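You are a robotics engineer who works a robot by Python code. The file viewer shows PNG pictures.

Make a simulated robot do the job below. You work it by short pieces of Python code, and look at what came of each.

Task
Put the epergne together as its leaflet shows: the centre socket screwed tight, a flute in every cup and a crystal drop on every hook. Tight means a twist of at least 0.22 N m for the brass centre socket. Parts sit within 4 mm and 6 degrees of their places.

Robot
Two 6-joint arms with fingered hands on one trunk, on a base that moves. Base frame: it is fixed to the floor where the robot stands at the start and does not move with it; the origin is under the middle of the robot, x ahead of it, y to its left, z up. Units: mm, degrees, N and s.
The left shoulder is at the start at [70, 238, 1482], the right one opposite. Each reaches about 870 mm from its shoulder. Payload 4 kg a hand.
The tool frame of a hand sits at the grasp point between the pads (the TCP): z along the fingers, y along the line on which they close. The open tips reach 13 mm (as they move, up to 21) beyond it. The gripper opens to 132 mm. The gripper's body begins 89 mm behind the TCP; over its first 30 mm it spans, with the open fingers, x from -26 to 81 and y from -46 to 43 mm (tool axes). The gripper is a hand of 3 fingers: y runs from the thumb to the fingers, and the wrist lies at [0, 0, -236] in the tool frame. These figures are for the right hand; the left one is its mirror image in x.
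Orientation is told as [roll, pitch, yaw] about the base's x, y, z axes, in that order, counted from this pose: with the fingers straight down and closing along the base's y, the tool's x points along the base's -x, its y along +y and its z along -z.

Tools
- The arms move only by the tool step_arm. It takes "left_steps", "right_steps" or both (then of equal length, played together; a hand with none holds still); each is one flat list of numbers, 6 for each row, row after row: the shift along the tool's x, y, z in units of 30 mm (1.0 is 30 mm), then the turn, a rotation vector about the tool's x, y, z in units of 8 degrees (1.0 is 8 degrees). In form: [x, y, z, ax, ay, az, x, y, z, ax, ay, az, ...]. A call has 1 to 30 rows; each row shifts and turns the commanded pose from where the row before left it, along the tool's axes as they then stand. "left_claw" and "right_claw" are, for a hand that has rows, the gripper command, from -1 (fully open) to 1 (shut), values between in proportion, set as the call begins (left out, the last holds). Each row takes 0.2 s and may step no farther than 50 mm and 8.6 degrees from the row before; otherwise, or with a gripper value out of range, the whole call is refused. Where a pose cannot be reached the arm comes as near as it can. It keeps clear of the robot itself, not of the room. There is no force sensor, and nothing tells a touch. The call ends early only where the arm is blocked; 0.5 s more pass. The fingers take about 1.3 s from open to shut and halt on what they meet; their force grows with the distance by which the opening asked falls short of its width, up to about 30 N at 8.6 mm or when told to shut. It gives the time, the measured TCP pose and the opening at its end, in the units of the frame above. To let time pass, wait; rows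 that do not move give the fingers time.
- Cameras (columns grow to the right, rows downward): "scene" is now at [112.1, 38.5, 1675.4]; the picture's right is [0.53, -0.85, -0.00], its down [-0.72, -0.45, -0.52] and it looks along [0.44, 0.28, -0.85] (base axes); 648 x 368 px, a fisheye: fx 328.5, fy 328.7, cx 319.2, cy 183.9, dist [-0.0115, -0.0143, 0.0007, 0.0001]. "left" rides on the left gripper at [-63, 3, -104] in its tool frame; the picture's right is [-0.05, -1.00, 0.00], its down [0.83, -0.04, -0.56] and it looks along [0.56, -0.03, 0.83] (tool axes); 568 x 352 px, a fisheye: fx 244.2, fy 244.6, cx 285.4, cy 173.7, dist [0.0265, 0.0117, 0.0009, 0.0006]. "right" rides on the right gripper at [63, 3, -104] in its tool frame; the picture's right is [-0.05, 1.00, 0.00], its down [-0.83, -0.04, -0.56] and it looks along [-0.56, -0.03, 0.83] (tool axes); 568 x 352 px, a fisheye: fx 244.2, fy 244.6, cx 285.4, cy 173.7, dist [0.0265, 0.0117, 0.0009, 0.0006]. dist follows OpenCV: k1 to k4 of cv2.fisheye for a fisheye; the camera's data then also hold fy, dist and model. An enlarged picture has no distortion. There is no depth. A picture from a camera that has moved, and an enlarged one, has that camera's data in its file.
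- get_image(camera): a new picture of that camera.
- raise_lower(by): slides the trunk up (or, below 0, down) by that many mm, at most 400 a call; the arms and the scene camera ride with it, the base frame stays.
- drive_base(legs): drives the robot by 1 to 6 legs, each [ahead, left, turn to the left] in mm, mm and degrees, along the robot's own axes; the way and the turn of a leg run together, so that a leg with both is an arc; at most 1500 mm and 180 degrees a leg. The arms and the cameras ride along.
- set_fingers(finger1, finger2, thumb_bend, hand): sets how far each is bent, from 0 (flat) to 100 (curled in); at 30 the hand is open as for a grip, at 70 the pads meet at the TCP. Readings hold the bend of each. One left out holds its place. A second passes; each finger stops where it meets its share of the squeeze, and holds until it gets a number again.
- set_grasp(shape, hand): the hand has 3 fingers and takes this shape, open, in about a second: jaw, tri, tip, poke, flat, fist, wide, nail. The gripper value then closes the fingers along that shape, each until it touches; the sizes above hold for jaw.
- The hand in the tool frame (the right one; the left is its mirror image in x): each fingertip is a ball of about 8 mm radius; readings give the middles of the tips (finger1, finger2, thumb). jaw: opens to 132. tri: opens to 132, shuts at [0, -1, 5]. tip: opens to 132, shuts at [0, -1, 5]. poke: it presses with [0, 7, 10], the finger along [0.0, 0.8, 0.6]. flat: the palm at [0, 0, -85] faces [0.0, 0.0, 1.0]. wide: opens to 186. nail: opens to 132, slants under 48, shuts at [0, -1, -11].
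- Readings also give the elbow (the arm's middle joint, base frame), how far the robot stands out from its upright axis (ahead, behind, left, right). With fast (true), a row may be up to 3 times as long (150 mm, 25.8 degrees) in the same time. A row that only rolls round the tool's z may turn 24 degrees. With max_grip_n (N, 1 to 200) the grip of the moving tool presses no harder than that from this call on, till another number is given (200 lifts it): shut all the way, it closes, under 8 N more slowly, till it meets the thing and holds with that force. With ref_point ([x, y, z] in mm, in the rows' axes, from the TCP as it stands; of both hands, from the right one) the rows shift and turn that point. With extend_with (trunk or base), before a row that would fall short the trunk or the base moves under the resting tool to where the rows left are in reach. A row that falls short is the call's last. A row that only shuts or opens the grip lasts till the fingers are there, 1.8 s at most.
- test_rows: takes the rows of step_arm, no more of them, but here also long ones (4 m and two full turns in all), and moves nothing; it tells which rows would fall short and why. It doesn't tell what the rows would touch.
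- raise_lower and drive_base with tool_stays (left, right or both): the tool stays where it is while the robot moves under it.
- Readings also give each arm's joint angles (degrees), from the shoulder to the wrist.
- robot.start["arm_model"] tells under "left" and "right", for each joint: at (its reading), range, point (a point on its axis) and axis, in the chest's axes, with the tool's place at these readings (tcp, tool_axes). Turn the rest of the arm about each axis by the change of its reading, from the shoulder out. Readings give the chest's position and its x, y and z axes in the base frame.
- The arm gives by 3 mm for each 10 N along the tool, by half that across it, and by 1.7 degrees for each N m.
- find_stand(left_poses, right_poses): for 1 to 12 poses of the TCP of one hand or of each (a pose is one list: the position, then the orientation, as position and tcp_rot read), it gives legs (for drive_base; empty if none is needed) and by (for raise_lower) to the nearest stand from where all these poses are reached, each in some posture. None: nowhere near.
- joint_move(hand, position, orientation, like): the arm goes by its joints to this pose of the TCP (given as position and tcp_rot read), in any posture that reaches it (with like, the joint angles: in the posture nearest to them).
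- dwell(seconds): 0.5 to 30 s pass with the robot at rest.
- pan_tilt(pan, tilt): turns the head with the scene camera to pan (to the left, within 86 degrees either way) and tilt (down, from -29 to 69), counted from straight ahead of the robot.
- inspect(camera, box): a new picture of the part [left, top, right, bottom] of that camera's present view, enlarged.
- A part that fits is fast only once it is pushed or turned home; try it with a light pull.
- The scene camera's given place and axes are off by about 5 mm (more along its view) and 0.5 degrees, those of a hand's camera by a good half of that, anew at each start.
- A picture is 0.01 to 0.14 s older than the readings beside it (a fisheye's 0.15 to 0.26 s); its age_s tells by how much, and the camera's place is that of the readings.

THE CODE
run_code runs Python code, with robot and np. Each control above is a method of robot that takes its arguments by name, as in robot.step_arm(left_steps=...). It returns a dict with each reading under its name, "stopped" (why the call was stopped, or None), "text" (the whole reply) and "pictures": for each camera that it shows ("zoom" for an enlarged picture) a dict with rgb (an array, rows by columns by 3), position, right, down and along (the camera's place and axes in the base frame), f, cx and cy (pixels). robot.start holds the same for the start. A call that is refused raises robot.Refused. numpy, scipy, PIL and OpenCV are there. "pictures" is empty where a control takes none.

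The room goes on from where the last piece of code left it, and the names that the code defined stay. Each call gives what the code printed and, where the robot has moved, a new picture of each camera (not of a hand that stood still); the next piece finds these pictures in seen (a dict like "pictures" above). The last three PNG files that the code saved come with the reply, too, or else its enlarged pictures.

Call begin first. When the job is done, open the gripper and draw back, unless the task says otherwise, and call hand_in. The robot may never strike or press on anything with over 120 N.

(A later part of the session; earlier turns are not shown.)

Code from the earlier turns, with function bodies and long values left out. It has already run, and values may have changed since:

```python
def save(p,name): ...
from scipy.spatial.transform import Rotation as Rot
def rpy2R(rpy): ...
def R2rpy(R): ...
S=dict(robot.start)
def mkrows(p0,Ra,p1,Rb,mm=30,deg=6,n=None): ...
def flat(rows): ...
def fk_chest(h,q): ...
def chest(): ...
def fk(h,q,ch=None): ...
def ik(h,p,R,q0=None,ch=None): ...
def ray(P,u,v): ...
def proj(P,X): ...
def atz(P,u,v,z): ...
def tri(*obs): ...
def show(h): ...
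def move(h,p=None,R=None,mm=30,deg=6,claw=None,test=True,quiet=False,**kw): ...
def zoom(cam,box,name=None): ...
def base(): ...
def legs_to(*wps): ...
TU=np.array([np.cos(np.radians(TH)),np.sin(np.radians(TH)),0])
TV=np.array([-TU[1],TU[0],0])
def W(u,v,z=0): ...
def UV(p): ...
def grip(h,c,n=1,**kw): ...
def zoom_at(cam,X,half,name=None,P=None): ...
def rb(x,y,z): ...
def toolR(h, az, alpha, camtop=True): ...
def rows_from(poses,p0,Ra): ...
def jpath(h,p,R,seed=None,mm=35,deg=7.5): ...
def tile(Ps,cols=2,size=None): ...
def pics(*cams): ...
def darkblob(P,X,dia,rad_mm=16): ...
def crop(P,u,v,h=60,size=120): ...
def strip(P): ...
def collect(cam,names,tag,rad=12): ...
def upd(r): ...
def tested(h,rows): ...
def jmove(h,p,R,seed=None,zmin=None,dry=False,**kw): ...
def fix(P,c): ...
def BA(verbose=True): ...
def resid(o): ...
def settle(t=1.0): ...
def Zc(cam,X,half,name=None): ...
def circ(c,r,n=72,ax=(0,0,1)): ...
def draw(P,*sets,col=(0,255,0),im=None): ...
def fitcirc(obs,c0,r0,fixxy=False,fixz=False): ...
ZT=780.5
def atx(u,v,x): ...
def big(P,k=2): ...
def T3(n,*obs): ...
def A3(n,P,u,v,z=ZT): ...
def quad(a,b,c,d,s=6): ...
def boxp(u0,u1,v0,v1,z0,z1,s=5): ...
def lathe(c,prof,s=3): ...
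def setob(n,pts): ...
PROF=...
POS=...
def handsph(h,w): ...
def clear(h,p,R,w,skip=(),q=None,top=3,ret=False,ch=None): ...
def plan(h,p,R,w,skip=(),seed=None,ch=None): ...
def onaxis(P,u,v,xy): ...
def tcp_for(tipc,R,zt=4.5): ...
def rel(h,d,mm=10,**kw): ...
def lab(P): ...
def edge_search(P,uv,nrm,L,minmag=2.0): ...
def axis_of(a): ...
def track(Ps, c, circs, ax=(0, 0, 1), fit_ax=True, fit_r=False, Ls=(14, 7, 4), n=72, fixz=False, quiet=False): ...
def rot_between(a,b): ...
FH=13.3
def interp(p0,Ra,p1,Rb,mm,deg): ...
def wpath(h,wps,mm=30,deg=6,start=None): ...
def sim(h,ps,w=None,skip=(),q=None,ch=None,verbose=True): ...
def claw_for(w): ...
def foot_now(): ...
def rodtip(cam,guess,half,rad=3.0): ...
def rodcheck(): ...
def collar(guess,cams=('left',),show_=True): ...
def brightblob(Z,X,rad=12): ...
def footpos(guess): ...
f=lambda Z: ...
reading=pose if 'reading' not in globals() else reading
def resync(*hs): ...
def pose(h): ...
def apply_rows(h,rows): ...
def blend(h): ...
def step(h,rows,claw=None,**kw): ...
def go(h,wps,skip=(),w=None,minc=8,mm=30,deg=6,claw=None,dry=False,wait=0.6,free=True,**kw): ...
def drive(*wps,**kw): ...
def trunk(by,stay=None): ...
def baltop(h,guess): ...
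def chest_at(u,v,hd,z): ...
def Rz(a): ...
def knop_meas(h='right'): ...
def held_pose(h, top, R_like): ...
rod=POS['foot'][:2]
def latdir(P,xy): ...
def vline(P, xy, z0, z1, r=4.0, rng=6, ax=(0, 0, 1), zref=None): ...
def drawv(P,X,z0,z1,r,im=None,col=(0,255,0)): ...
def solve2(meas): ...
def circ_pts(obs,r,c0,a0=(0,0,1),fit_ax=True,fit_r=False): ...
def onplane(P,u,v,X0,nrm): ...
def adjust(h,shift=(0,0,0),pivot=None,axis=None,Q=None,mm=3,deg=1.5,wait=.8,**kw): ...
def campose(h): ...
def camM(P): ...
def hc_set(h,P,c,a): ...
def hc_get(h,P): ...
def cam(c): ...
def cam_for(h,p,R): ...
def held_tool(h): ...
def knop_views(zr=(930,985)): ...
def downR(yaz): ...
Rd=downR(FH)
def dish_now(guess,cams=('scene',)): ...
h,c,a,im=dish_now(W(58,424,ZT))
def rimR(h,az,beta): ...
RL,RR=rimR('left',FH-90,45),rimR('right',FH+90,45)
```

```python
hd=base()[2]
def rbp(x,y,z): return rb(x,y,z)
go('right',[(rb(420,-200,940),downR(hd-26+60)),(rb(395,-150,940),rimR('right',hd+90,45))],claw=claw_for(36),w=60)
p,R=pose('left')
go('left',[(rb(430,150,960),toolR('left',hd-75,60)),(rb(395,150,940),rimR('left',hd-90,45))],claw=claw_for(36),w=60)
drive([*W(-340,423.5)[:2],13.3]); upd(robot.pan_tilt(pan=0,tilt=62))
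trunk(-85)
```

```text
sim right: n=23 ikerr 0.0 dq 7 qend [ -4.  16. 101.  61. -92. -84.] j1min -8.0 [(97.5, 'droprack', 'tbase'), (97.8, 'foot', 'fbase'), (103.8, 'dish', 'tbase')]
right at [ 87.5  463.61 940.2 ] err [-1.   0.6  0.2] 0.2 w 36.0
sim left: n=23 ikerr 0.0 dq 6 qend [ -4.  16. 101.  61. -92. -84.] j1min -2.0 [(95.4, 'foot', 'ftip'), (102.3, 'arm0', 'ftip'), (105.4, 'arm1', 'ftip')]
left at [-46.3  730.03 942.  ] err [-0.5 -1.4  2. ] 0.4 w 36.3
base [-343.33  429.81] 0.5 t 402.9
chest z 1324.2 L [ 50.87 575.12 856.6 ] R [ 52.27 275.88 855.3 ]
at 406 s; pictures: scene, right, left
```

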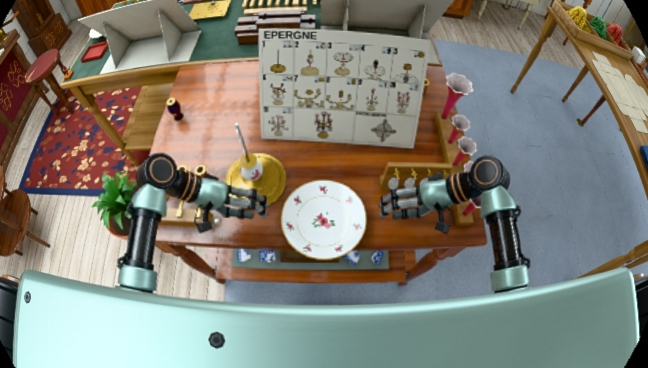

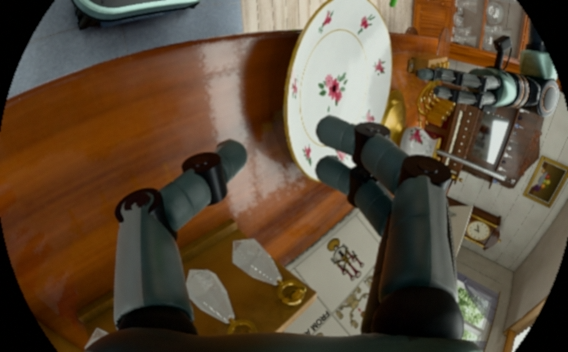

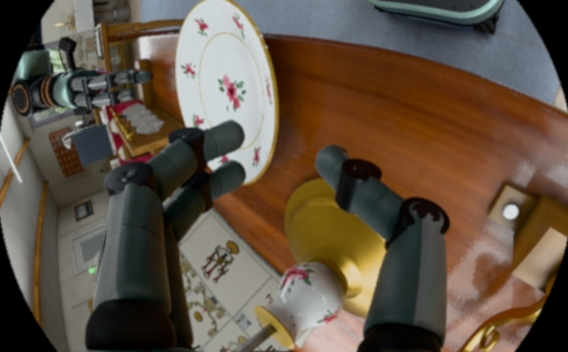

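```python
def step2(rl,rr,claw=None,**kw):
    assert len(rl)==len(rr)
    for i in range(0,len(rl),30):
        a=dict(left_steps=flat(rl[i:i+30]),right_steps=flat(rr[i:i+30]))
        if claw is not None: a['left_claw']=a['right_claw']=claw
        t=robot.test_rows(left_steps=a['left_steps'],right_steps=a['right_steps'])['text']
        if 'fall short' in t: raise RuntimeError('NOT MOVED '+t[:400])
        r=upd(robot.step_arm(**a,**kw)); apply_rows('left',rl[i:i+30]); apply_rows('right',rr[i:i+30])
        if r.get('stopped'): resync(); raise RuntimeError('stopped')
def interpn(p0,Ra,p1,Rb,n):
    rv=Rot.from_matrix(Ra.T@Rb).as_rotvec(); return [(p0+(p1-p0)*i/n,Ra@Rot.from_rotvec(rv*i/n).as_matrix()) for i in range(1,n+1)]
def go2(L,R_,mm=10,skip=(),minc=2,wait=.7,free=False,check=True,**kw):
    T={'left':L,'right':R_}; n=max(1,max(int(np.ceil(np.linalg.norm(np.array(T[h][0])-pose(h)[0])/mm)) for h in T)); rows={}
    for h in T:
        p,R=pose(h); ps=interpn(p,R,np.array(T[h][0],float),R if T[h][1] is None else T[h][1],n); rows[h]=rows_from(ps,p,R)
        if check:
            e,c,dq,q=sim(h,ps,None,skip)
            if e>3 or c<minc: raise RuntimeError('refused by my check')
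    step2(rows['left'],rows['right'],**kw)
    if wait: settle(wait)
    for h in T:
        print(h,UV(reading(h)[0]),'err',(reading(h)[0]-pose(h)[0]).round(1),'w',S[h+'_width'],S[h+'_fingertips'])
        if free: blend(h)
D=POS['dish']
go2((D+108*TV+[0,0,45],RL),(D-108*TV+[0,0,45],RR),free=True)
go2((D+106*TV+[0,0,33],RL),(D-106*TV+[0,0,33],RR),mm=4,free=True)
def rimviews(half=85): return [Zc(h,reading(h)[0],half) for h in('left','right')]
save(tile(rimviews(),2),'a.png')
```

```text
sim left: n=6 ikerr 0.0 dq 2 qend [ -3.   6.  96.  51. -92. -88.] j1min 6.0 [(14.9, 'table', 'tmid'), (16.3, 'dish', 'ttip'), (24.1, 'foot', 'tbase')]
sim right: n=6 ikerr 0.0 dq 2 qend [ -3.   8.  96.  53. -91. -87.] j1min 8.0 [(15.1, 'table', 'tmid'), (16.2, 'dish', 'ttip'), (21.3, 'droprack', 'flange')]
left [ 57.54 529.87 825.9 ] err [-0.7 -1.7  0.4] w 36.3 [[-12.0, 25.4, 4.8], [12.3, 25.6, 4.5], [-0.1, -26.8, 3.8]]
right [ 59.01 315.28 826.2 ] err [ 0.4 -0.   0.7] w 36.0 [[12.7, 26.3, 4.1], [-12.0, 26.1, 4.8], [0.2, -26.3, 4.0]]
sim left: n=4 ikerr 0.0 dq 1 qend [ -3.   5.  94.  50. -91. -89.] j1min 5.0 [(3.0, 'table', 'tmid'), (14.0, 'dish', 'ftip'), (18.3, 'foot', 'tbase')]
sim right: n=4 ikerr 0.0 dq 1 qend [ -3.   7.  94.  52. -90. -89.] j1min 7.0 [(3.0, 'table', 'tmid'), (13.9, 'dish', 'ftip'), (15.7, 'droprack', 'flange')]
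left [ 59.16 528.46 813.6 ] err [ 0.7 -0.8  0.1] w 36.3 [[-12.0, 25.4, 4.8], [12.3, 25.6, 4.5], [-0.1, -26.8, 3.8]]
right [ 59.63 317.91 814.9 ] err [0.9 0.7 1.4] w 36.0 [[12.7, 26.3, 4.1], [-12.0, 26.1, 4.8], [0.2, -26.3, 4.0]]
at 410 s; pictures: scene, right, left, a.png
```

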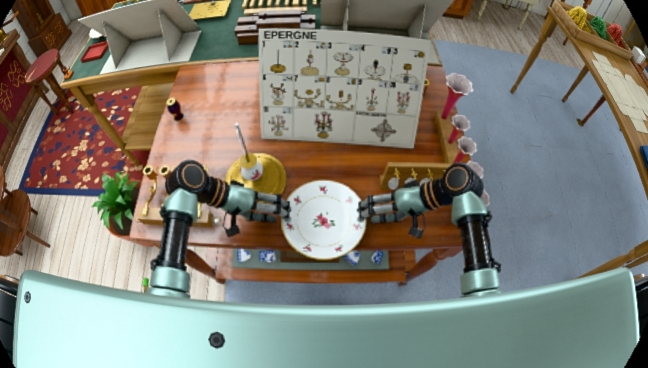

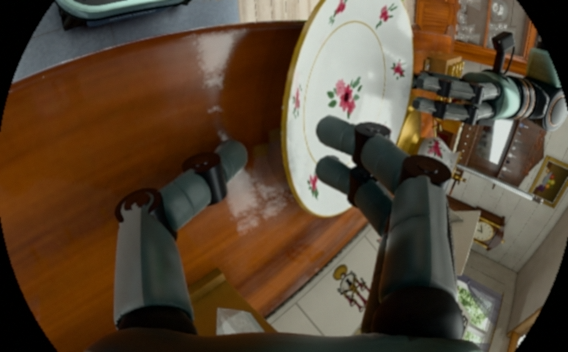

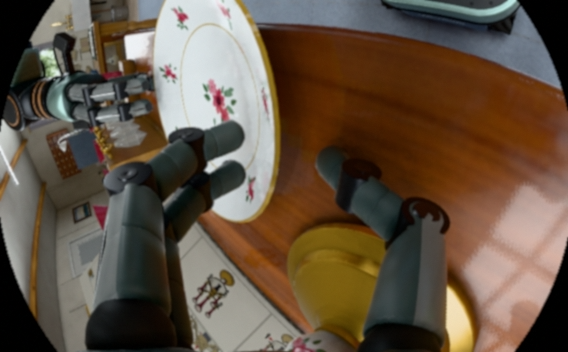

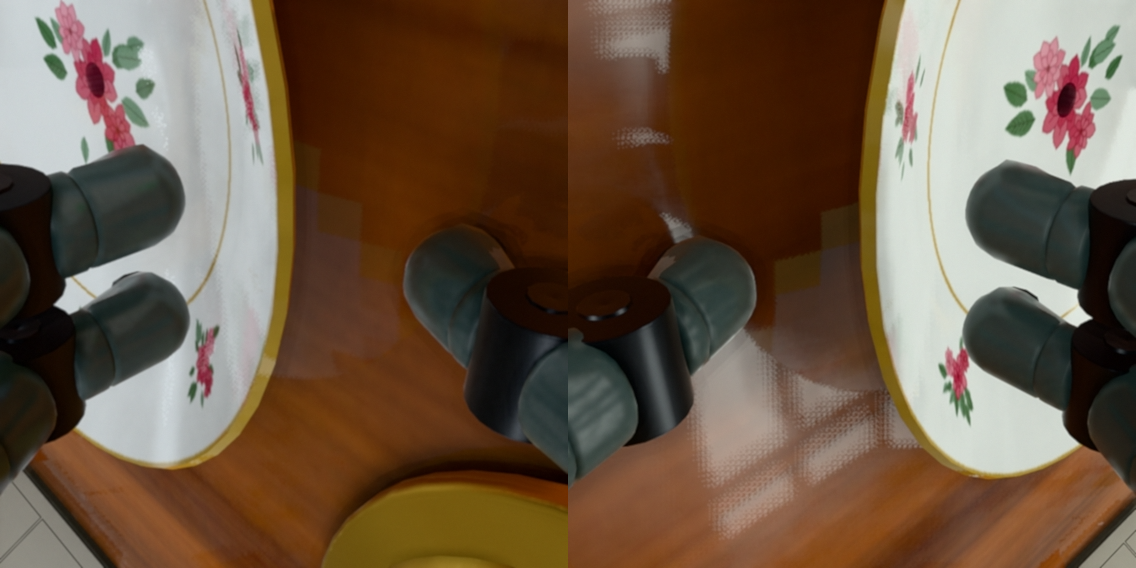

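```python
go2((D+83*TV+[0,0,33],RL),(D-83*TV+[0,0,33],RR),mm=4,skip=['dish'])
def grip2(c,n=1,**kw):
    upd(robot.step_arm(left_steps=[0.]*6*n,right_steps=[0.]*6*n,left_claw=c,right_claw=c,**kw))
    for h in('left','right'): print(h,S[h+'_width'],S[h+'_fingertips'])
grip2(claw_for(22)); A=rimviews()
go2((D+83*TV+[0,0,28],RL),(D-83*TV+[0,0,28],RR),mm=2,check=False)
grip2(claw_for(13)); settle(.5); A+=rimviews()
save(tile(A,2,450),'a.png')
```

```text
sim left: n=6 ikerr 0.0 dq 1 qend [ -3.   1.  94.  46. -91. -89.] j1min 1.0 [(2.9, 'table', 'tmid'), (18.2, 'foot', 'tbase'), (50.0, 'armrack', 'palm')]
sim right: n=6 ikerr 0.0 dq 1 qend [ -3.   3.  94.  48. -91. -89.] j1min 3.0 [(3.1, 'table', 'tmid'), (15.6, 'droprack', 'flange'), (38.4, 'flute0', 'wrist')]
left [ 58.27 506.89 812.  ] err [-0.5  0.4 -1.5] w 36.3 [[-12.0, 25.4, 4.8], [12.3, 25.6, 4.5], [-0.1, -26.8, 3.8]]
right [ 59.18 340.31 813.6 ] err [0.5 0.1 0.1] w 36.0 [[12.7, 26.3, 4.1], [-12.0, 26.1, 4.8], [0.2, -26.3, 4.0]]
left 23.7 [[-12.3, 18.7, 5.5], [11.9, 18.8, 4.0], [0.0, -24.5, 5.3]]
right 21.2 [[12.2, 18.1, 5.0], [-11.2, 18.1, 4.4], [-0.2, -22.8, 4.6]]
left [ 59.28 505.93 807.6 ] err [ 0.7 -0.3 -0.9] w 21.4 [[-11.5, 18.9, 5.4], [11.9, 18.8, 4.0], [0.2, -19.8, 4.9]]
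right [ 59.27 338.96 808.7 ] err [ 0.9 -1.2  0.2] w 23.3 [[11.9, 18.5, 5.1], [-11.9, 18.9, 4.9], [0.0, -20.6, 3.6]]
left 13.3 [[-12.6, 11.3, 4.1], [11.5, 13.6, 4.0], [-0.4, -14.8, 3.7]]
right 13.5 [[12.2, 12.0, 3.0], [-11.5, 12.5, 4.7], [-0.3, -15.5, 3.8]]
at 417 s; pictures: scene, right, left, a.png
```

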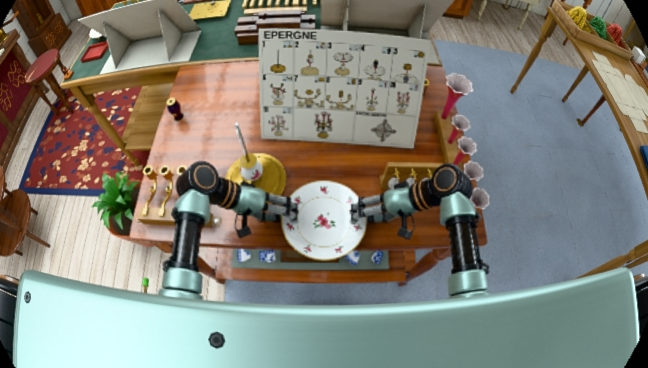

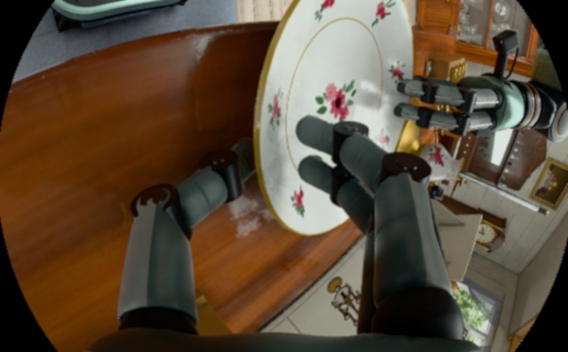

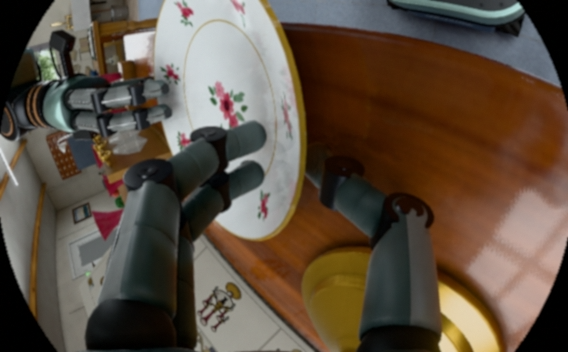

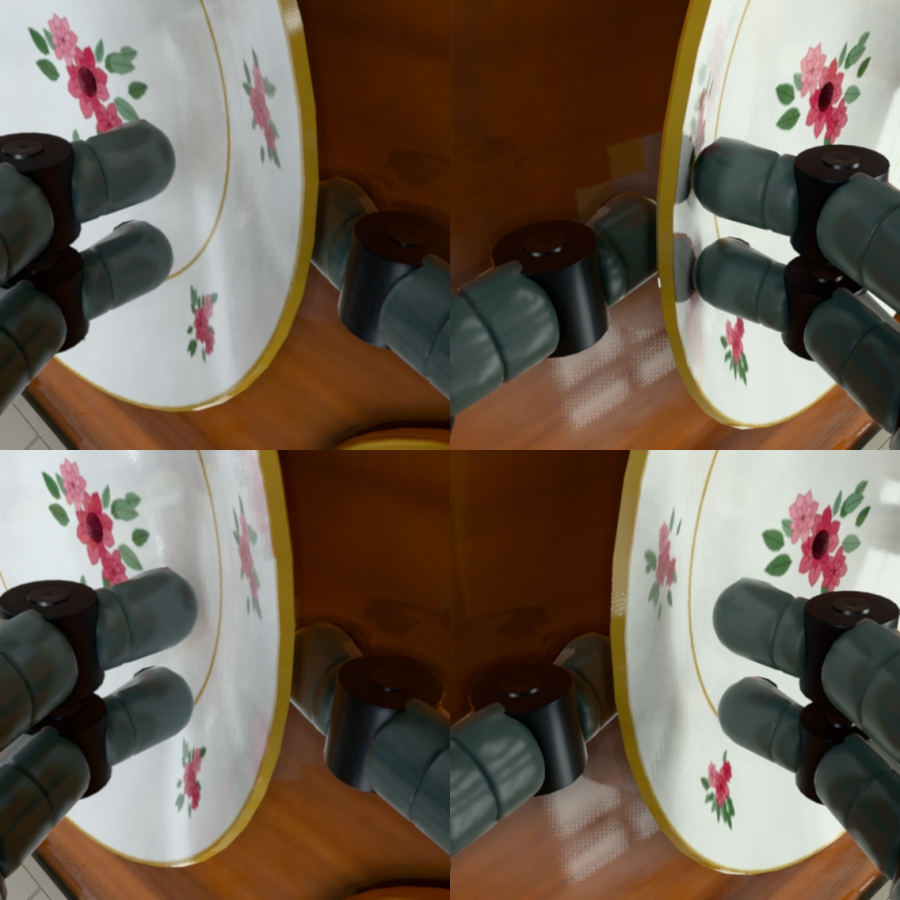

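```python
grip2(1,max_grip_n=10); settle(.7)
def both(d,mm=5,**kw): go2((pose('left')[0]+d,None),(pose('right')[0]+d,None),mm=mm,check=False,**kw)
both(np.array([0,0,15.]),mm=3)
def dish_meas(g):
    Zs=Zc('scene',g+[0,0,10],60); Zl=Zc('left',g,25); Zr=Zc('right',g,25); obs=[]
    for Z in(Zs,Zl,Zr):
        b=darkblob(Z,g,9,10); obs.append((Z,b[0],b[1]))
    h,e=tri(*obs); print('hole',UV(h),e)
    c,a,im=track([Zs],h+[0,0,24],[(99,0)],Ls=(14,7,3))
    return h,a,obs,[im[0],draw(Zl,circ(h,4.6,16)),draw(Zr,circ(h,4.6,16))]
h,a,obs,im=dish_meas(D+[0,0,27]); save(tile(im,3,500),'a.png')
```

```text
left 4.5 [[-12.8, 4.8, 3.5], [11.7, 4.9, 5.7], [0.6, -14.3, 3.8]]
right 5.4 [[12.5, 4.2, 4.7], [-12.0, 3.8, 4.1], [-0.2, -13.9, 4.0]]
left [ 58.73 505.34 822.9 ] err [ 0.3 -1.  -0.6] w 4.5 [[-12.8, 4.8, 3.5], [11.7, 4.9, 5.7], [-0.3, -12.7, 4.4]]
right [ 58.23 340.23 823.8 ] err [-0.4 -0.2  0.3] w 5.4 [[12.5, 4.2, 4.7], [-12.0, 3.8, 4.1], [-0.2, -13.9, 4.0]]
hole [ 54.65 422.81 802.07] [0.8, 0.9, 0.7]
c [ 55.09 421.77 827.17] tilt u,v [2.18 0.55] r [99.] inl 62 / 64
at 422 s; pictures: scene, right, left, a.png
```

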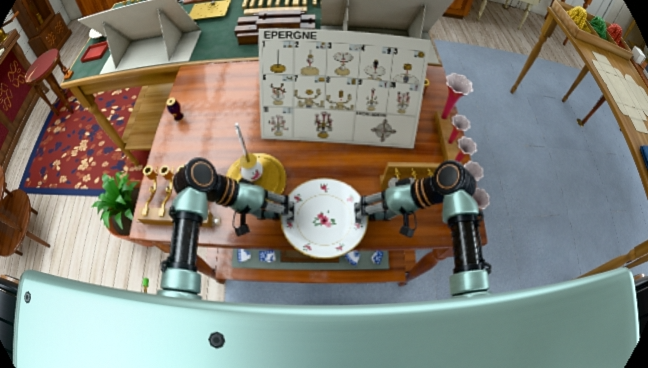

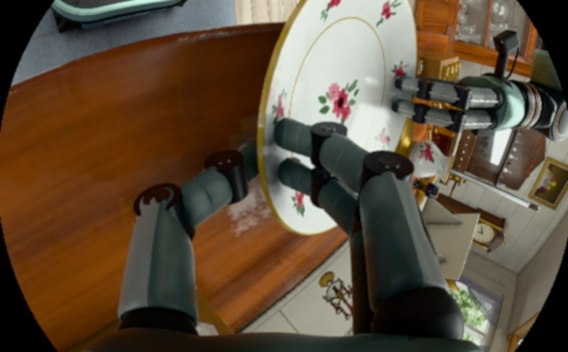

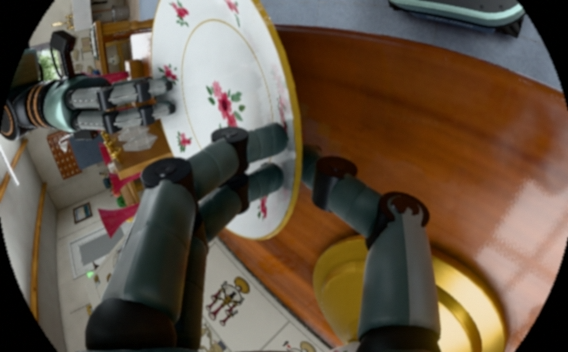

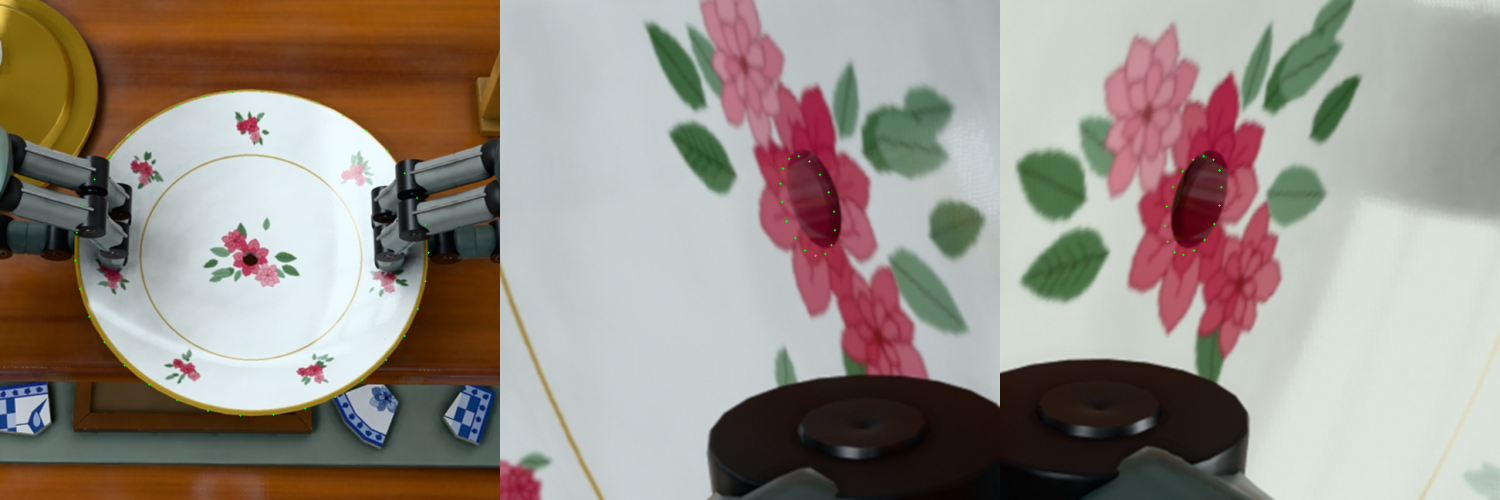

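```python
both(np.array([0,0,150.]),mm=8)
trunk(88)
b=base(); az=np.degrees(np.arctan2(rod[1]-b[1],rod[0]-b[0])); print('turn',az-b[2],'dist',np.linalg.norm(rod-b[:2]))
drive([b[0],b[1],az]); upd(robot.pan_tilt(pan=0,tilt=50)); settle(.5)
mid=(pose('left')[0]+pose('right')[0])/2
h,a,obs,im=dish_meas(mid+[0,0,-21.5]-4*TU); save(tile(im,3,500),'a.png'); print(S['left_fingertips'],S['right_fingertips'])
```

```text
left [ 58.68 507.31 974.3 ] err [-0.2  0.9  0.8] w 4.5 [[-12.0, 3.8, 3.7], [11.7, 4.9, 5.7], [-0.3, -13.0, 4.2]]
right [ 59.98 340.23 972.3 ] err [ 1.3  0.2 -1.2] w 5.3 [[12.6, 4.3, 2.7], [-11.7, 3.4, 4.8], [-0.2, -13.9, 4.0]]
chest z 1413.5 L [  59.81  506.42 1061.9 ] R [  59.15  340.63 1060.9 ]
turn 17.682574121575175 dist 539.240820132624
base [-337.71  424.47] 18.0 t 431.0
hole [  38.28  543.43 1040.17] [0.9, 2.1, 1.9]
c [  44.79  543.93 1053.34] tilt u,v [1.09 0.39] r [99.] inl 60 / 68
[[-12.0, 3.8, 3.7], [11.7, 4.9, 5.7], [-0.3, -13.0, 4.2]] [[12.4, 2.2, 4.1], [-12.6, 4.7, 4.5], [-0.2, -13.9, 4.0]]
at 433 s; pictures: scene, right, left, a.png
```

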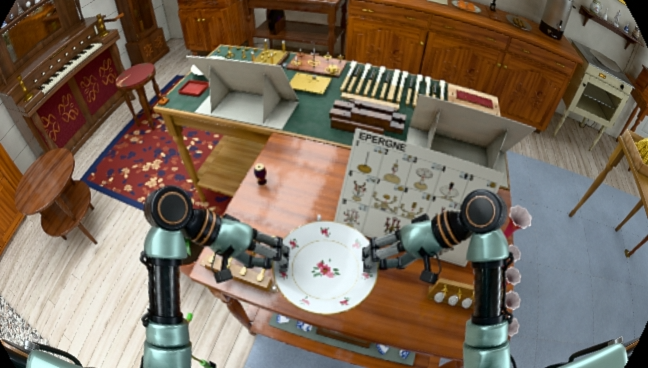

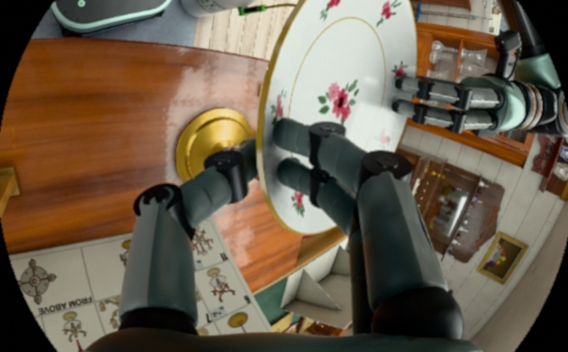

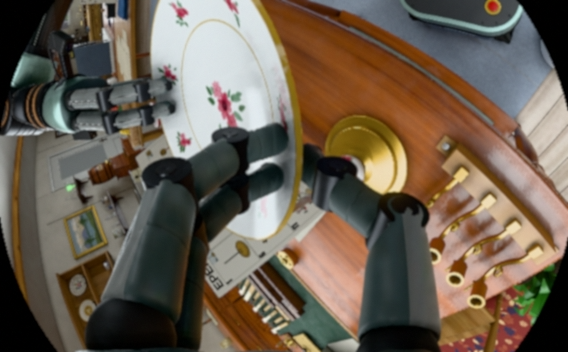

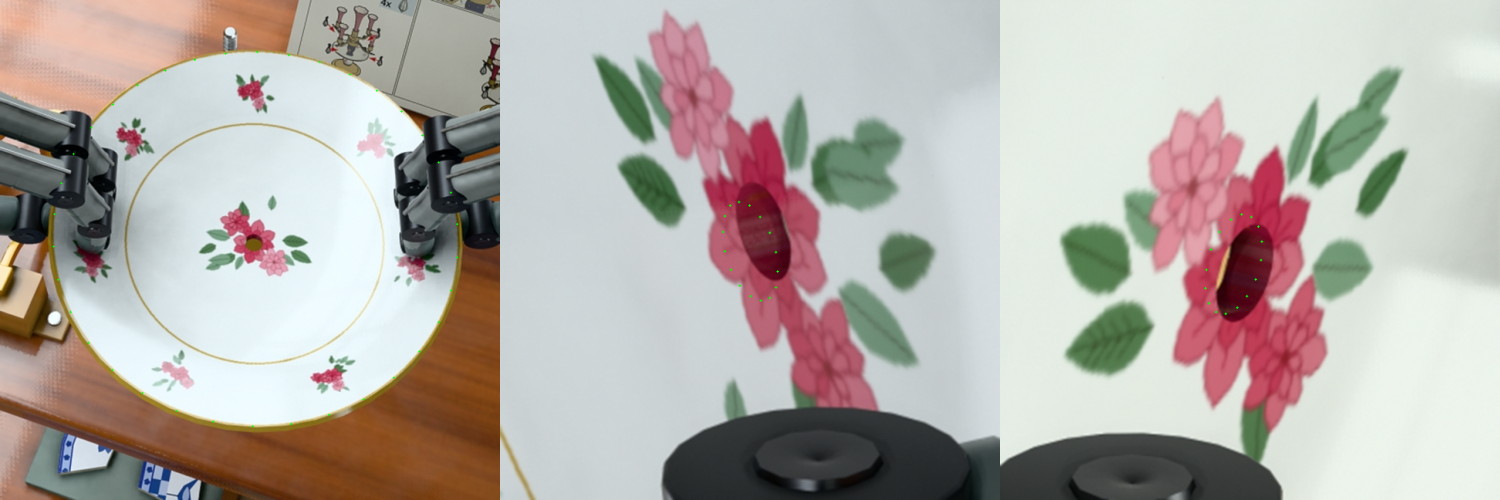

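```python
dv=np.array([*rod,h[2]])-h; both(dv,mm=8); both(np.array([0,0,-8.]),mm=3)
g=np.array([*rod,h[2]-8]); h,a,obs,im=dish_meas(g)
Zs=Zc('scene',[*rod,860],45); Zl=Zc('left',[*rod,850],55); Zr=Zc('right',[*rod,850],55); Zh=Zc('scene',g,12)
f=lambda Z: draw(Z,circ([*rod,880.4],20.8,24),circ([*rod,788],80,60))
save(tile([f(Zs),f(Zl),f(Zr),Zh],2,500),'a.png')
```

```text
left [ 147.37  679.93 1061.3 ] err [ 0.2  0.4 -0.6] w 4.4 [[-12.0, 3.8, 3.7], [11.7, 4.9, 5.7], [-0.3, -13.0, 4.2]]
right [ 197.78  520.66 1061.7 ] err [-0.9  0.7  1.1] w 4.0 [[12.4, 2.2, 4.1], [-12.6, 4.7, 4.5], [-0.2, -13.9, 4.0]]
left [ 146.36  680.89 1054.1 ] err [-1.   1.1  0.2] w 4.4 [[-12.0, 3.8, 3.7], [11.7, 4.9, 5.7], [-0.3, -13.0, 4.2]]
right [ 196.58  519.92 1055.1 ] err [-1.9 -0.3  2.5] w 3.2 [[12.4, 2.2, 4.1], [-11.6, 4.9, 3.9], [-0.4, -15.1, 3.5]]
hole [ 168.14  598.62 1032.37] [1.5, 1.8, 0.4]
c [ 168.64  597.91 1058.68] tilt u,v [2.94 1.5 ] r [99.] inl 53 / 68
at 440 s; pictures: scene, right, left, a.png
```

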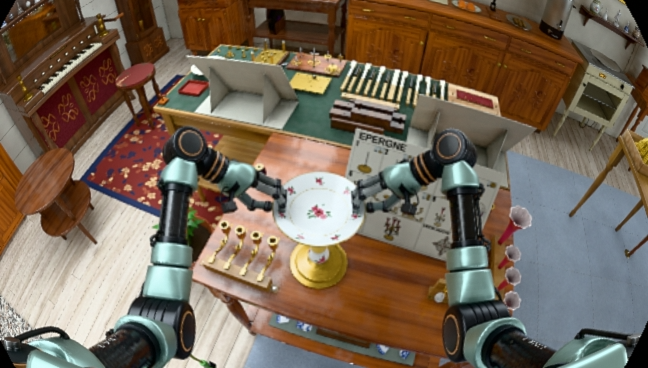

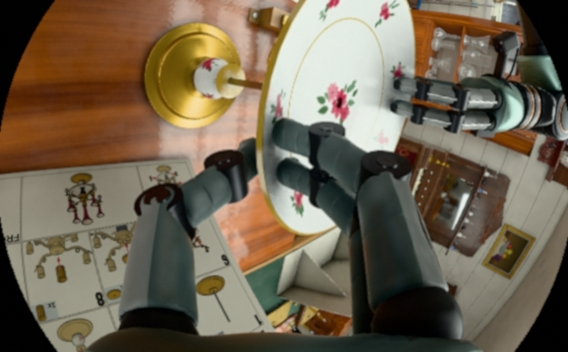

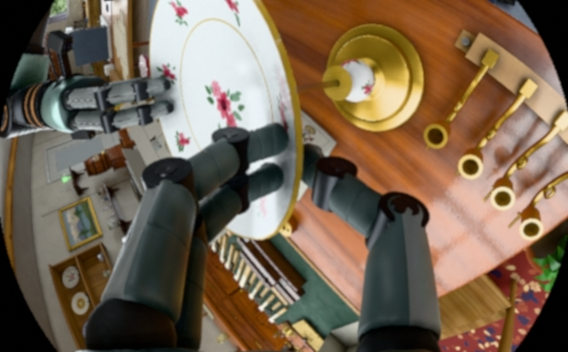

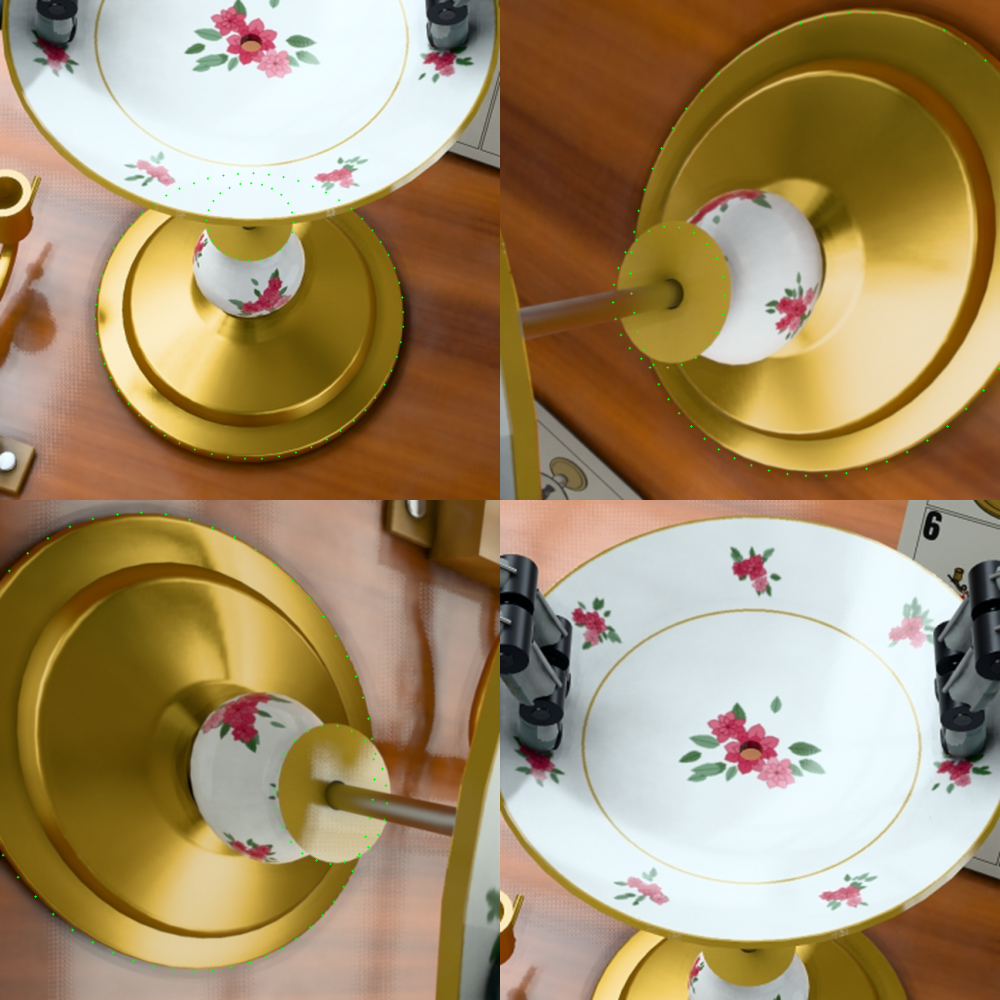

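```python
def dish_off(g):
    meas=[]; ims=[]
    for cname in('left','right'):
        Z=Zc(cname,g,25); b=darkblob(Z,g,9,10); c0=atz(Z,b[0],b[1],g[2]); c,a,im=track([Z],c0,[(4.6,0)],fit_ax=False,fixz=True,fit_r=True,Ls=(12,6,3),quiet=True)
        Z2=Zc(cname,[*rod,900],30); x=vline(Z2,rod,888,918); n=latdir(Z,rod); meas.append((n,(c-x)@n)); ims+=[im[0],drawv(Z2,x,885,925,4)]
    Z=Zc('scene',g,27); c,a,im=track([Z],g+[0,0,6.5],[(63.6,0)],fit_ax=False,fixz=True,fit_r=True,Ls=(10,5,3),quiet=True)
    Z2=Zc('scene',[*rod,800],40); cf,a,im2=track([Z2],[*rod,786],[(80,0)],fit_ax=False,fixz=True,fit_r=True,Ls=(8,4,3),quiet=True); n=latdir(Z,rod); meas.append((n,(c-cf)@n)); ims+=im+im2
    return solve2(meas),ims
off_,ims=dish_off(h); save(tile(ims,3,420),'a.png')
```

```text
lateral [ 0.43 -0.66 -0.72] res [-0.11 -0.11  0.08] -> du,dv -0.75 0.43
at 440 s; pictures: a.png
```

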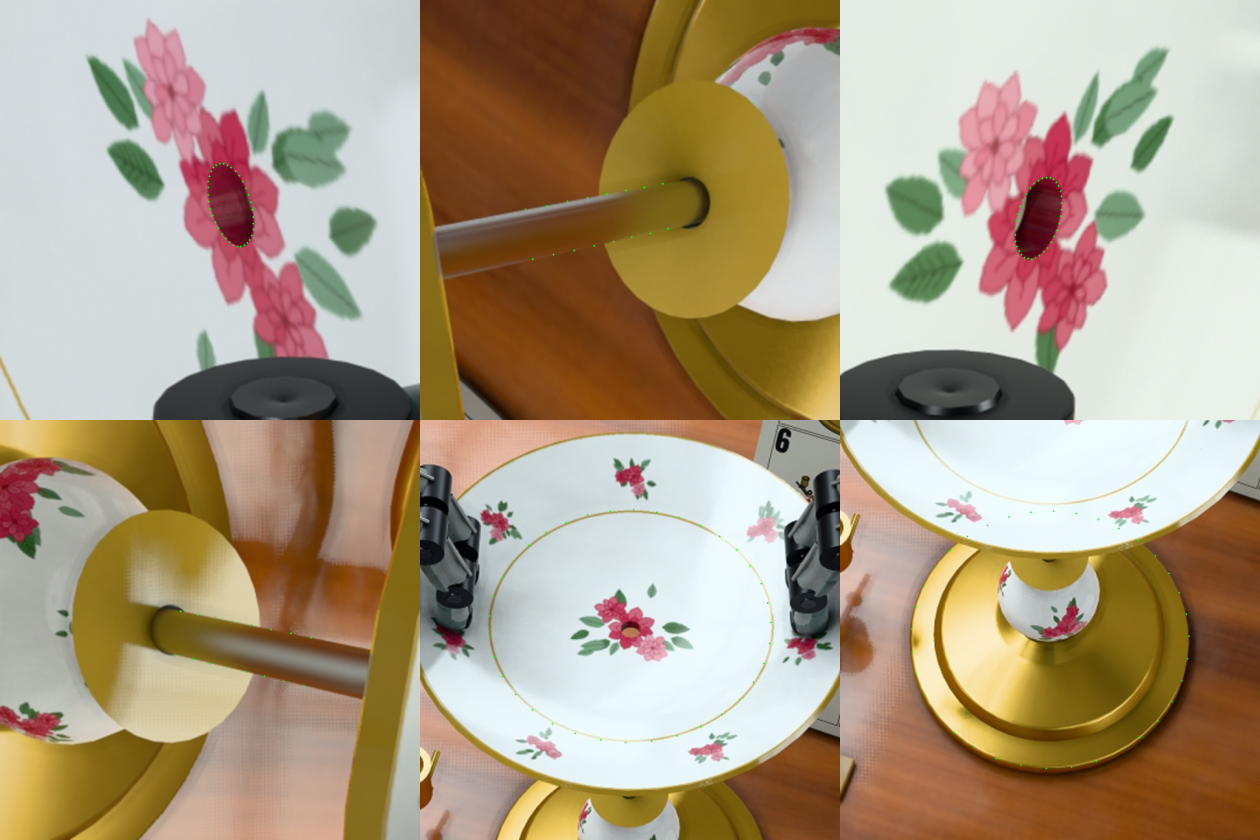

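```python
both(-off_); both(np.array([0,0,-8.]),mm=2); off_,ims=dish_off(h-[0,0,8])
both(-off_*.8+[0,0,-9.],mm=1.5)
g=h-[0,0,17]; save(tile([Zc('left',g,25),Zc('right',g,25),Zc('scene',g,27)],3,500),'a.png')
```

```text
left [ 146.95  680.75 1054.5 ] err [-1.3  1.4  0.6] w 4.4 [[-12.0, 3.8, 3.7], [11.7, 4.9, 5.7], [-0.3, -13.0, 4.2]]
right [ 196.72  520.51 1053.9 ] err [-2.8  0.6  1.3] w 3.2 [[12.4, 2.2, 4.1], [-11.6, 4.9, 3.9], [-0.4, -15.1, 3.5]]
left [ 147.33  679.33 1043.6 ] err [-0.6  0.1 -2.3] w 3.5 [[-12.5, 4.7, 2.3], [11.7, 4.9, 5.7], [-0.3, -13.0, 4.2]]
right [ 198.02  520.81 1045.6 ] err [-1.6  1.2  1. ] w 3.1 [[12.4, 2.2, 4.1], [-11.6, 4.9, 3.9], [-0.4, -15.1, 3.5]]
lateral [0.17 0.44 0.26] res [-0.17 -0.17  0.12] -> du,dv 0.25 -0.32
left [ 146.45  679.53 1036.5 ] err [-1.2 -0.1 -0.4] w 3.5 [[-12.5, 4.7, 2.3], [11.7, 4.9, 5.7], [-0.3, -13.0, 4.2]]
right [ 196.95  519.32 1035.8 ] err [-2.  -0.7  0.2] w 3.3 [[12.4, 2.2, 4.1], [-12.0, 4.1, 4.9], [0.0, -14.3, 3.5]]
at 445 s; pictures: scene, right, left, a.png
```

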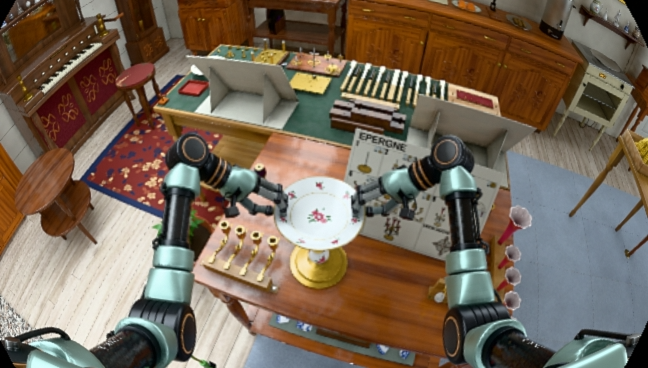

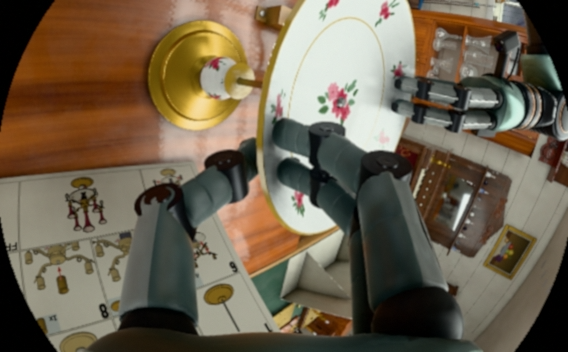

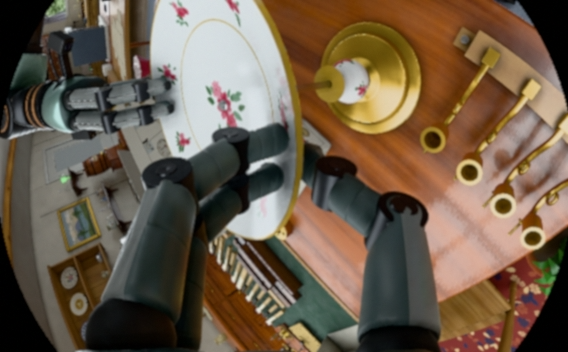

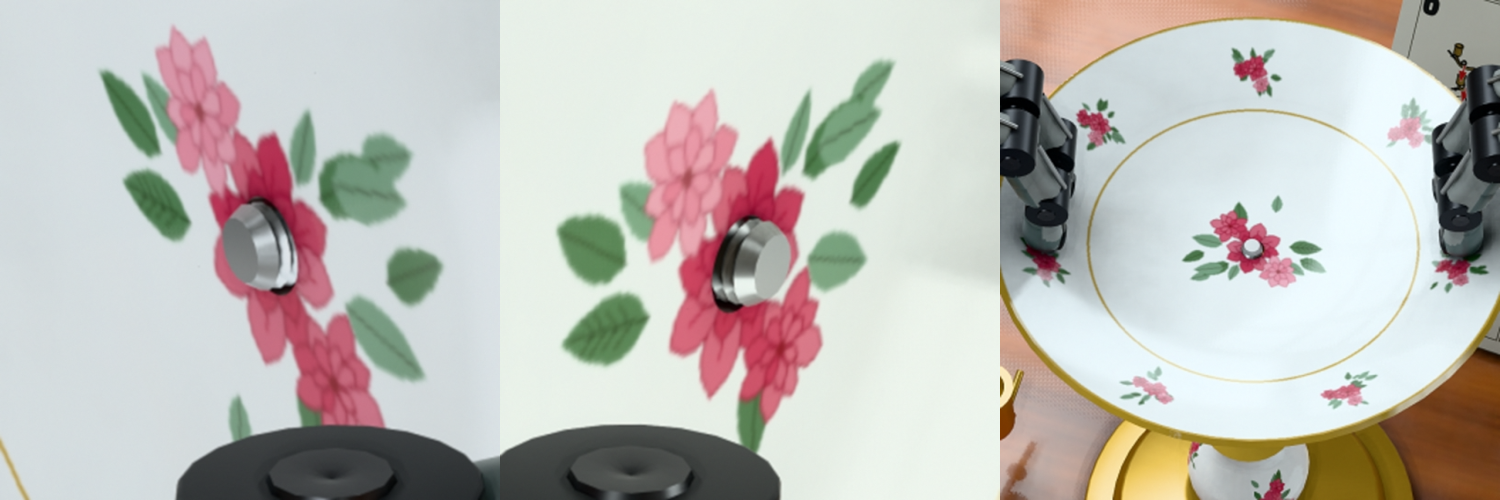

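```python
def bothc(d,mm=5,**kw): go2((pose('left')[0]+d,None),(pose('right')[0]+d,None),mm=mm,skip=['dish','foot'],**kw)
bothc(np.array([0,0,-60.]),mm=4); bothc(np.array([0,0,-62.]),mm=4)
g=h-[0,0,139]; A=[Zc('left',g,25),Zc('right',g,25),Zc('scene',g,27)]
for Z in A[:2]: c,a,im=track([Z],[*rod,g[2]],[(4.6,0)],fit_ax=False,Ls=(12,6,3))
save(tile([draw(Z,circ([*rod,885.5],4.6,16)) for Z in A],3,500),'a.png')
```

```text
sim left: n=15 ikerr 0.0 dq 1 qend [ 23.   2.  75.  47. -96. -85.] j1min 2.0 [(97.1, 'arm0', 'tbase'), (100.4, 'arm1', 'tbase'), (101.2, 'knop', 'ttip')]
sim right: n=15 ikerr 0.0 dq 2 qend [ 23.   1.  75.  46. -96. -84.] j1min 1.0 [(100.2, 'knop', 'ttip'), (139.6, 'leaflet', 'tbase'), (172.4, 'table', 'tbase')]
left [146.26 679.58 977.2 ] err [-1.4 -0.1  0.3] w 3.3 [[-12.5, 4.7, 2.3], [11.7, 4.9, 5.7], [0.3, -13.0, 4.2]]
right [198.38 517.96 977.1 ] err [-0.3 -1.7  1.5] w 3.3 [[11.7, 3.5, 4.0], [-12.0, 4.1, 4.9], [0.0, -14.3, 3.5]]
sim left: n=16 ikerr 0.0 dq 1 qend [ 24.   2.  62.  47. -88. -93.] j1min 2.0 [(35.8, 'arm0', 'tmid'), (43.6, 'arm1', 'tbase'), (56.5, 'knop', 'ftip')]
sim right: n=16 ikerr 0.0 dq 2 qend [ 24.   1.  63.  45. -87. -92.] j1min 1.0 [(55.8, 'knop', 'ftip'), (109.0, 'leaflet', 'tbase'), (110.4, 'table', 'tbase')]
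left [146.45 679.95 914.3 ] err [-1.3  0.3 -0.6] w 3.4 [[-11.4, 3.6, 4.1], [11.7, 4.9, 5.7], [0.3, -13.0, 4.2]]
right [196.86 518.93 914.1 ] err [-2.  -1.1  0.5] w 3.3 [[11.7, 2.4, 4.1], [-12.0, 4.1, 4.9], [0.0, -14.3, 3.5]]
c [177.44 587.34 884.34] tilt u,v [ 0. -0.] r [4.6] inl 39 / 46
c [168.42 598.66 893.45] tilt u,v [ 0. -0.] r [4.6] inl 48 / 49
at 454 s; pictures: scene, right, left, a.png
```

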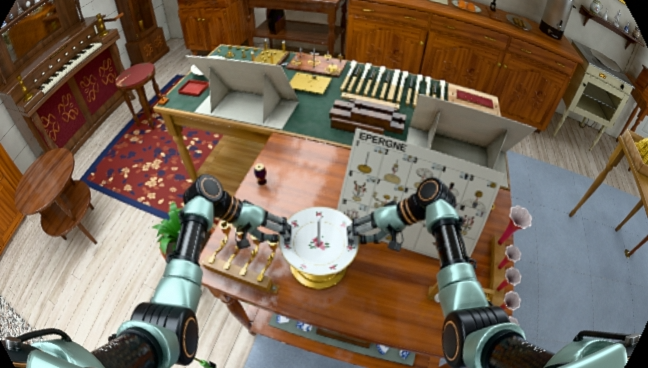

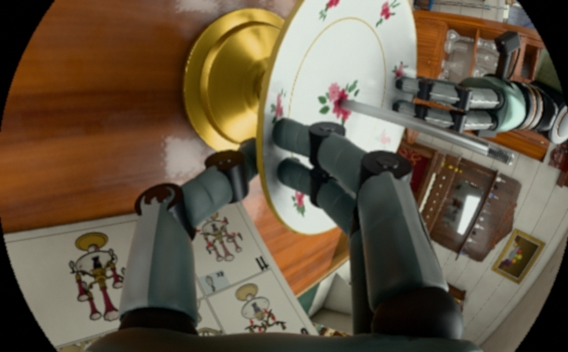

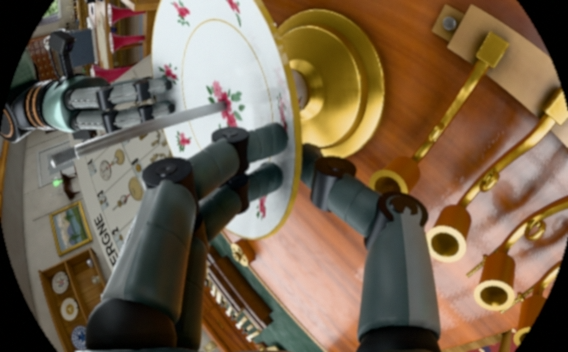

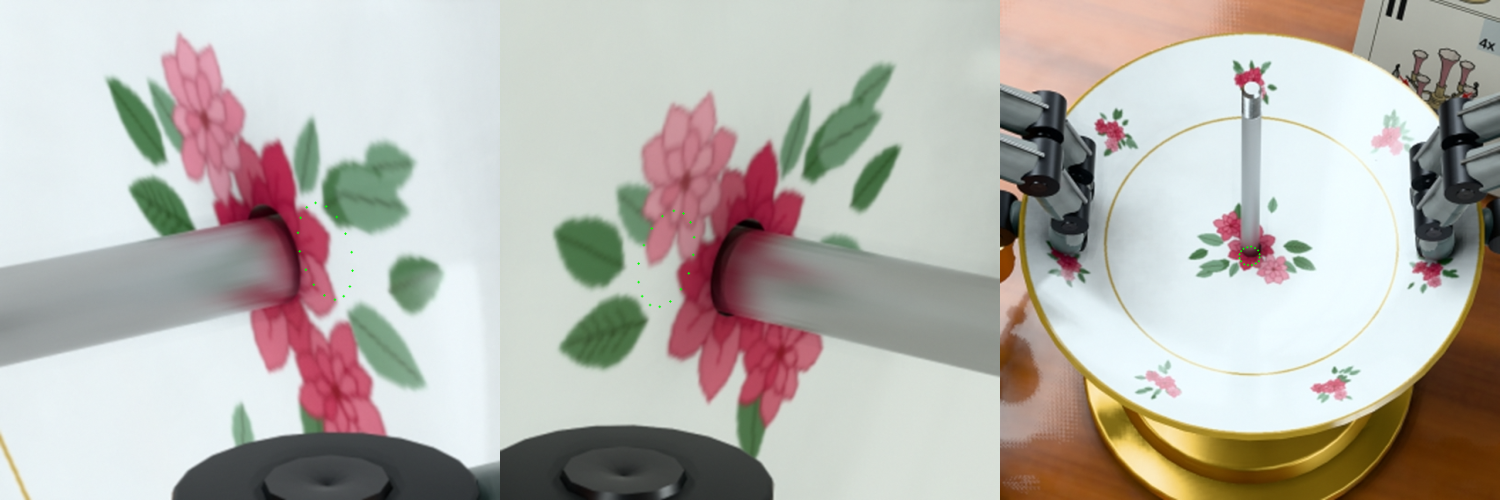

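```python
both(np.array([0,0,-7.5]),mm=1.5); grip2(claw_for(20)); grip2(claw_for(38)); settle(.5)
POS['dish']=np.array([*rod,880.4]); setob('dish',lathe(POS['dish'],PROF['dish']))
lat=pose('left')[0]-pose('right')[0]; lat[2]=0; lat/=np.linalg.norm(lat)
go2((pose('left')[0]+42*lat+[0,0,4],None),(pose('right')[0]-42*lat+[0,0,4],None),mm=6,skip=['dish'])
go2((pose('left')[0]+10*lat+[0,0,60],None),(pose('right')[0]-10*lat+[0,0,60],None),mm=15,free=True)
Zs=Zc('scene',[*rod,900],50); c,a,im=track([Zs],[*rod,909.5],[(99,0)],Ls=(10,5,3)); 
A=[Zc('left',[*rod,885],25),Zc('right',[*rod,885],25)]
save(tile([draw(Z,circ([*rod,885.5],4.6,16)) for Z in A]+im,3,500),'a.png')
```

```text
left [147.07 678.67 907.2 ] err [-0.4 -0.8 -0.2] w 3.4 [[-11.4, 3.6, 4.1], [11.7, 4.9, 5.7], [0.3, -13.0, 4.2]]
right [197.4 518.6 908.3] err [-1.4 -1.3  2.2] w 2.9 [[11.7, 2.4, 4.1], [-12.0, 4.1, 4.9], [0.0, -14.3, 3.5]]
left 22.2 [[-12.5, 18.6, 5.1], [11.9, 17.1, 5.0], [-0.3, -20.0, 3.6]]
right 21.3 [[11.1, 17.6, 4.8], [-12.8, 17.3, 4.9], [0.1, -20.2, 4.0]]
left 38.6 [[-11.7, 27.3, 4.9], [12.2, 27.0, 5.1], [-0.4, -28.1, 4.5]]
right 37.9 [[12.6, 27.1, 5.9], [-11.7, 25.8, 4.7], [-0.3, -28.1, 4.6]]
sim left: n=8 ikerr 0.0 dq 1 qend [ 25.   7.  60.  51. -89. -96.] j1min 2.0 [(20.0, 'arm0', 'tmid'), (29.2, 'arm1', 'tbase'), (44.5, 'arm2', 'tbase')]
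sim right: n=8 ikerr 0.0 dq 2 qend [ 24.   6.  61.  50. -88. -95.] j1min 1.0 [(53.4, 'knop', 'ftip'), (54.6, 'foot', 'ftip'), (88.4, 'leaflet', 'tbase')]
left [133.88 718.47 910.1 ] err [-0.7 -1.1 -1.3] w 39.0 [[-11.7, 27.3, 4.9], [12.2, 27.0, 5.1], [-0.4, -28.1, 4.5]]
right [209.04 480.91 910.  ] err [-3.1  0.6 -0.1] w 38.1 [[12.6, 27.1, 5.9], [-11.7, 25.8, 4.7], [-0.3, -28.1, 4.6]]
sim left: n=5 ikerr 0.0 dq 3 qend [ 24.   9.  72.  53. -97. -88.] j1min 7.0 [(20.9, 'dish', 'ftip'), (36.9, 'arm0', 'ttip'), (40.7, 'arm1', 'tmid')]
sim right: n=5 ikerr 0.0 dq 3 qend [ 23.   8.  73.  52. -96. -87.] j1min 6.0 [(19.4, 'dish', 'ftip'), (93.1, 'foot', 'ftip'), (93.4, 'knop', 'ftip')]
left [130.23 728.27 969.3 ] err [-1.3 -0.9 -2.1] w 39.0 [[-11.7, 27.3, 4.9], [12.2, 27.0, 5.1], [-0.4, -28.1, 4.5]]
right [210.64 471.59 970.5 ] err [-4.6  0.5  0.4] w 38.1 [[12.6, 27.1, 5.9], [-11.7, 25.8, 4.7], [-0.3, -28.1, 4.6]]
c [172.52 599.38 902.98] tilt u,v [-0.81  1.97] r [99.] inl 61 / 69
at 463 s; pictures: scene, right, left, a.png
```

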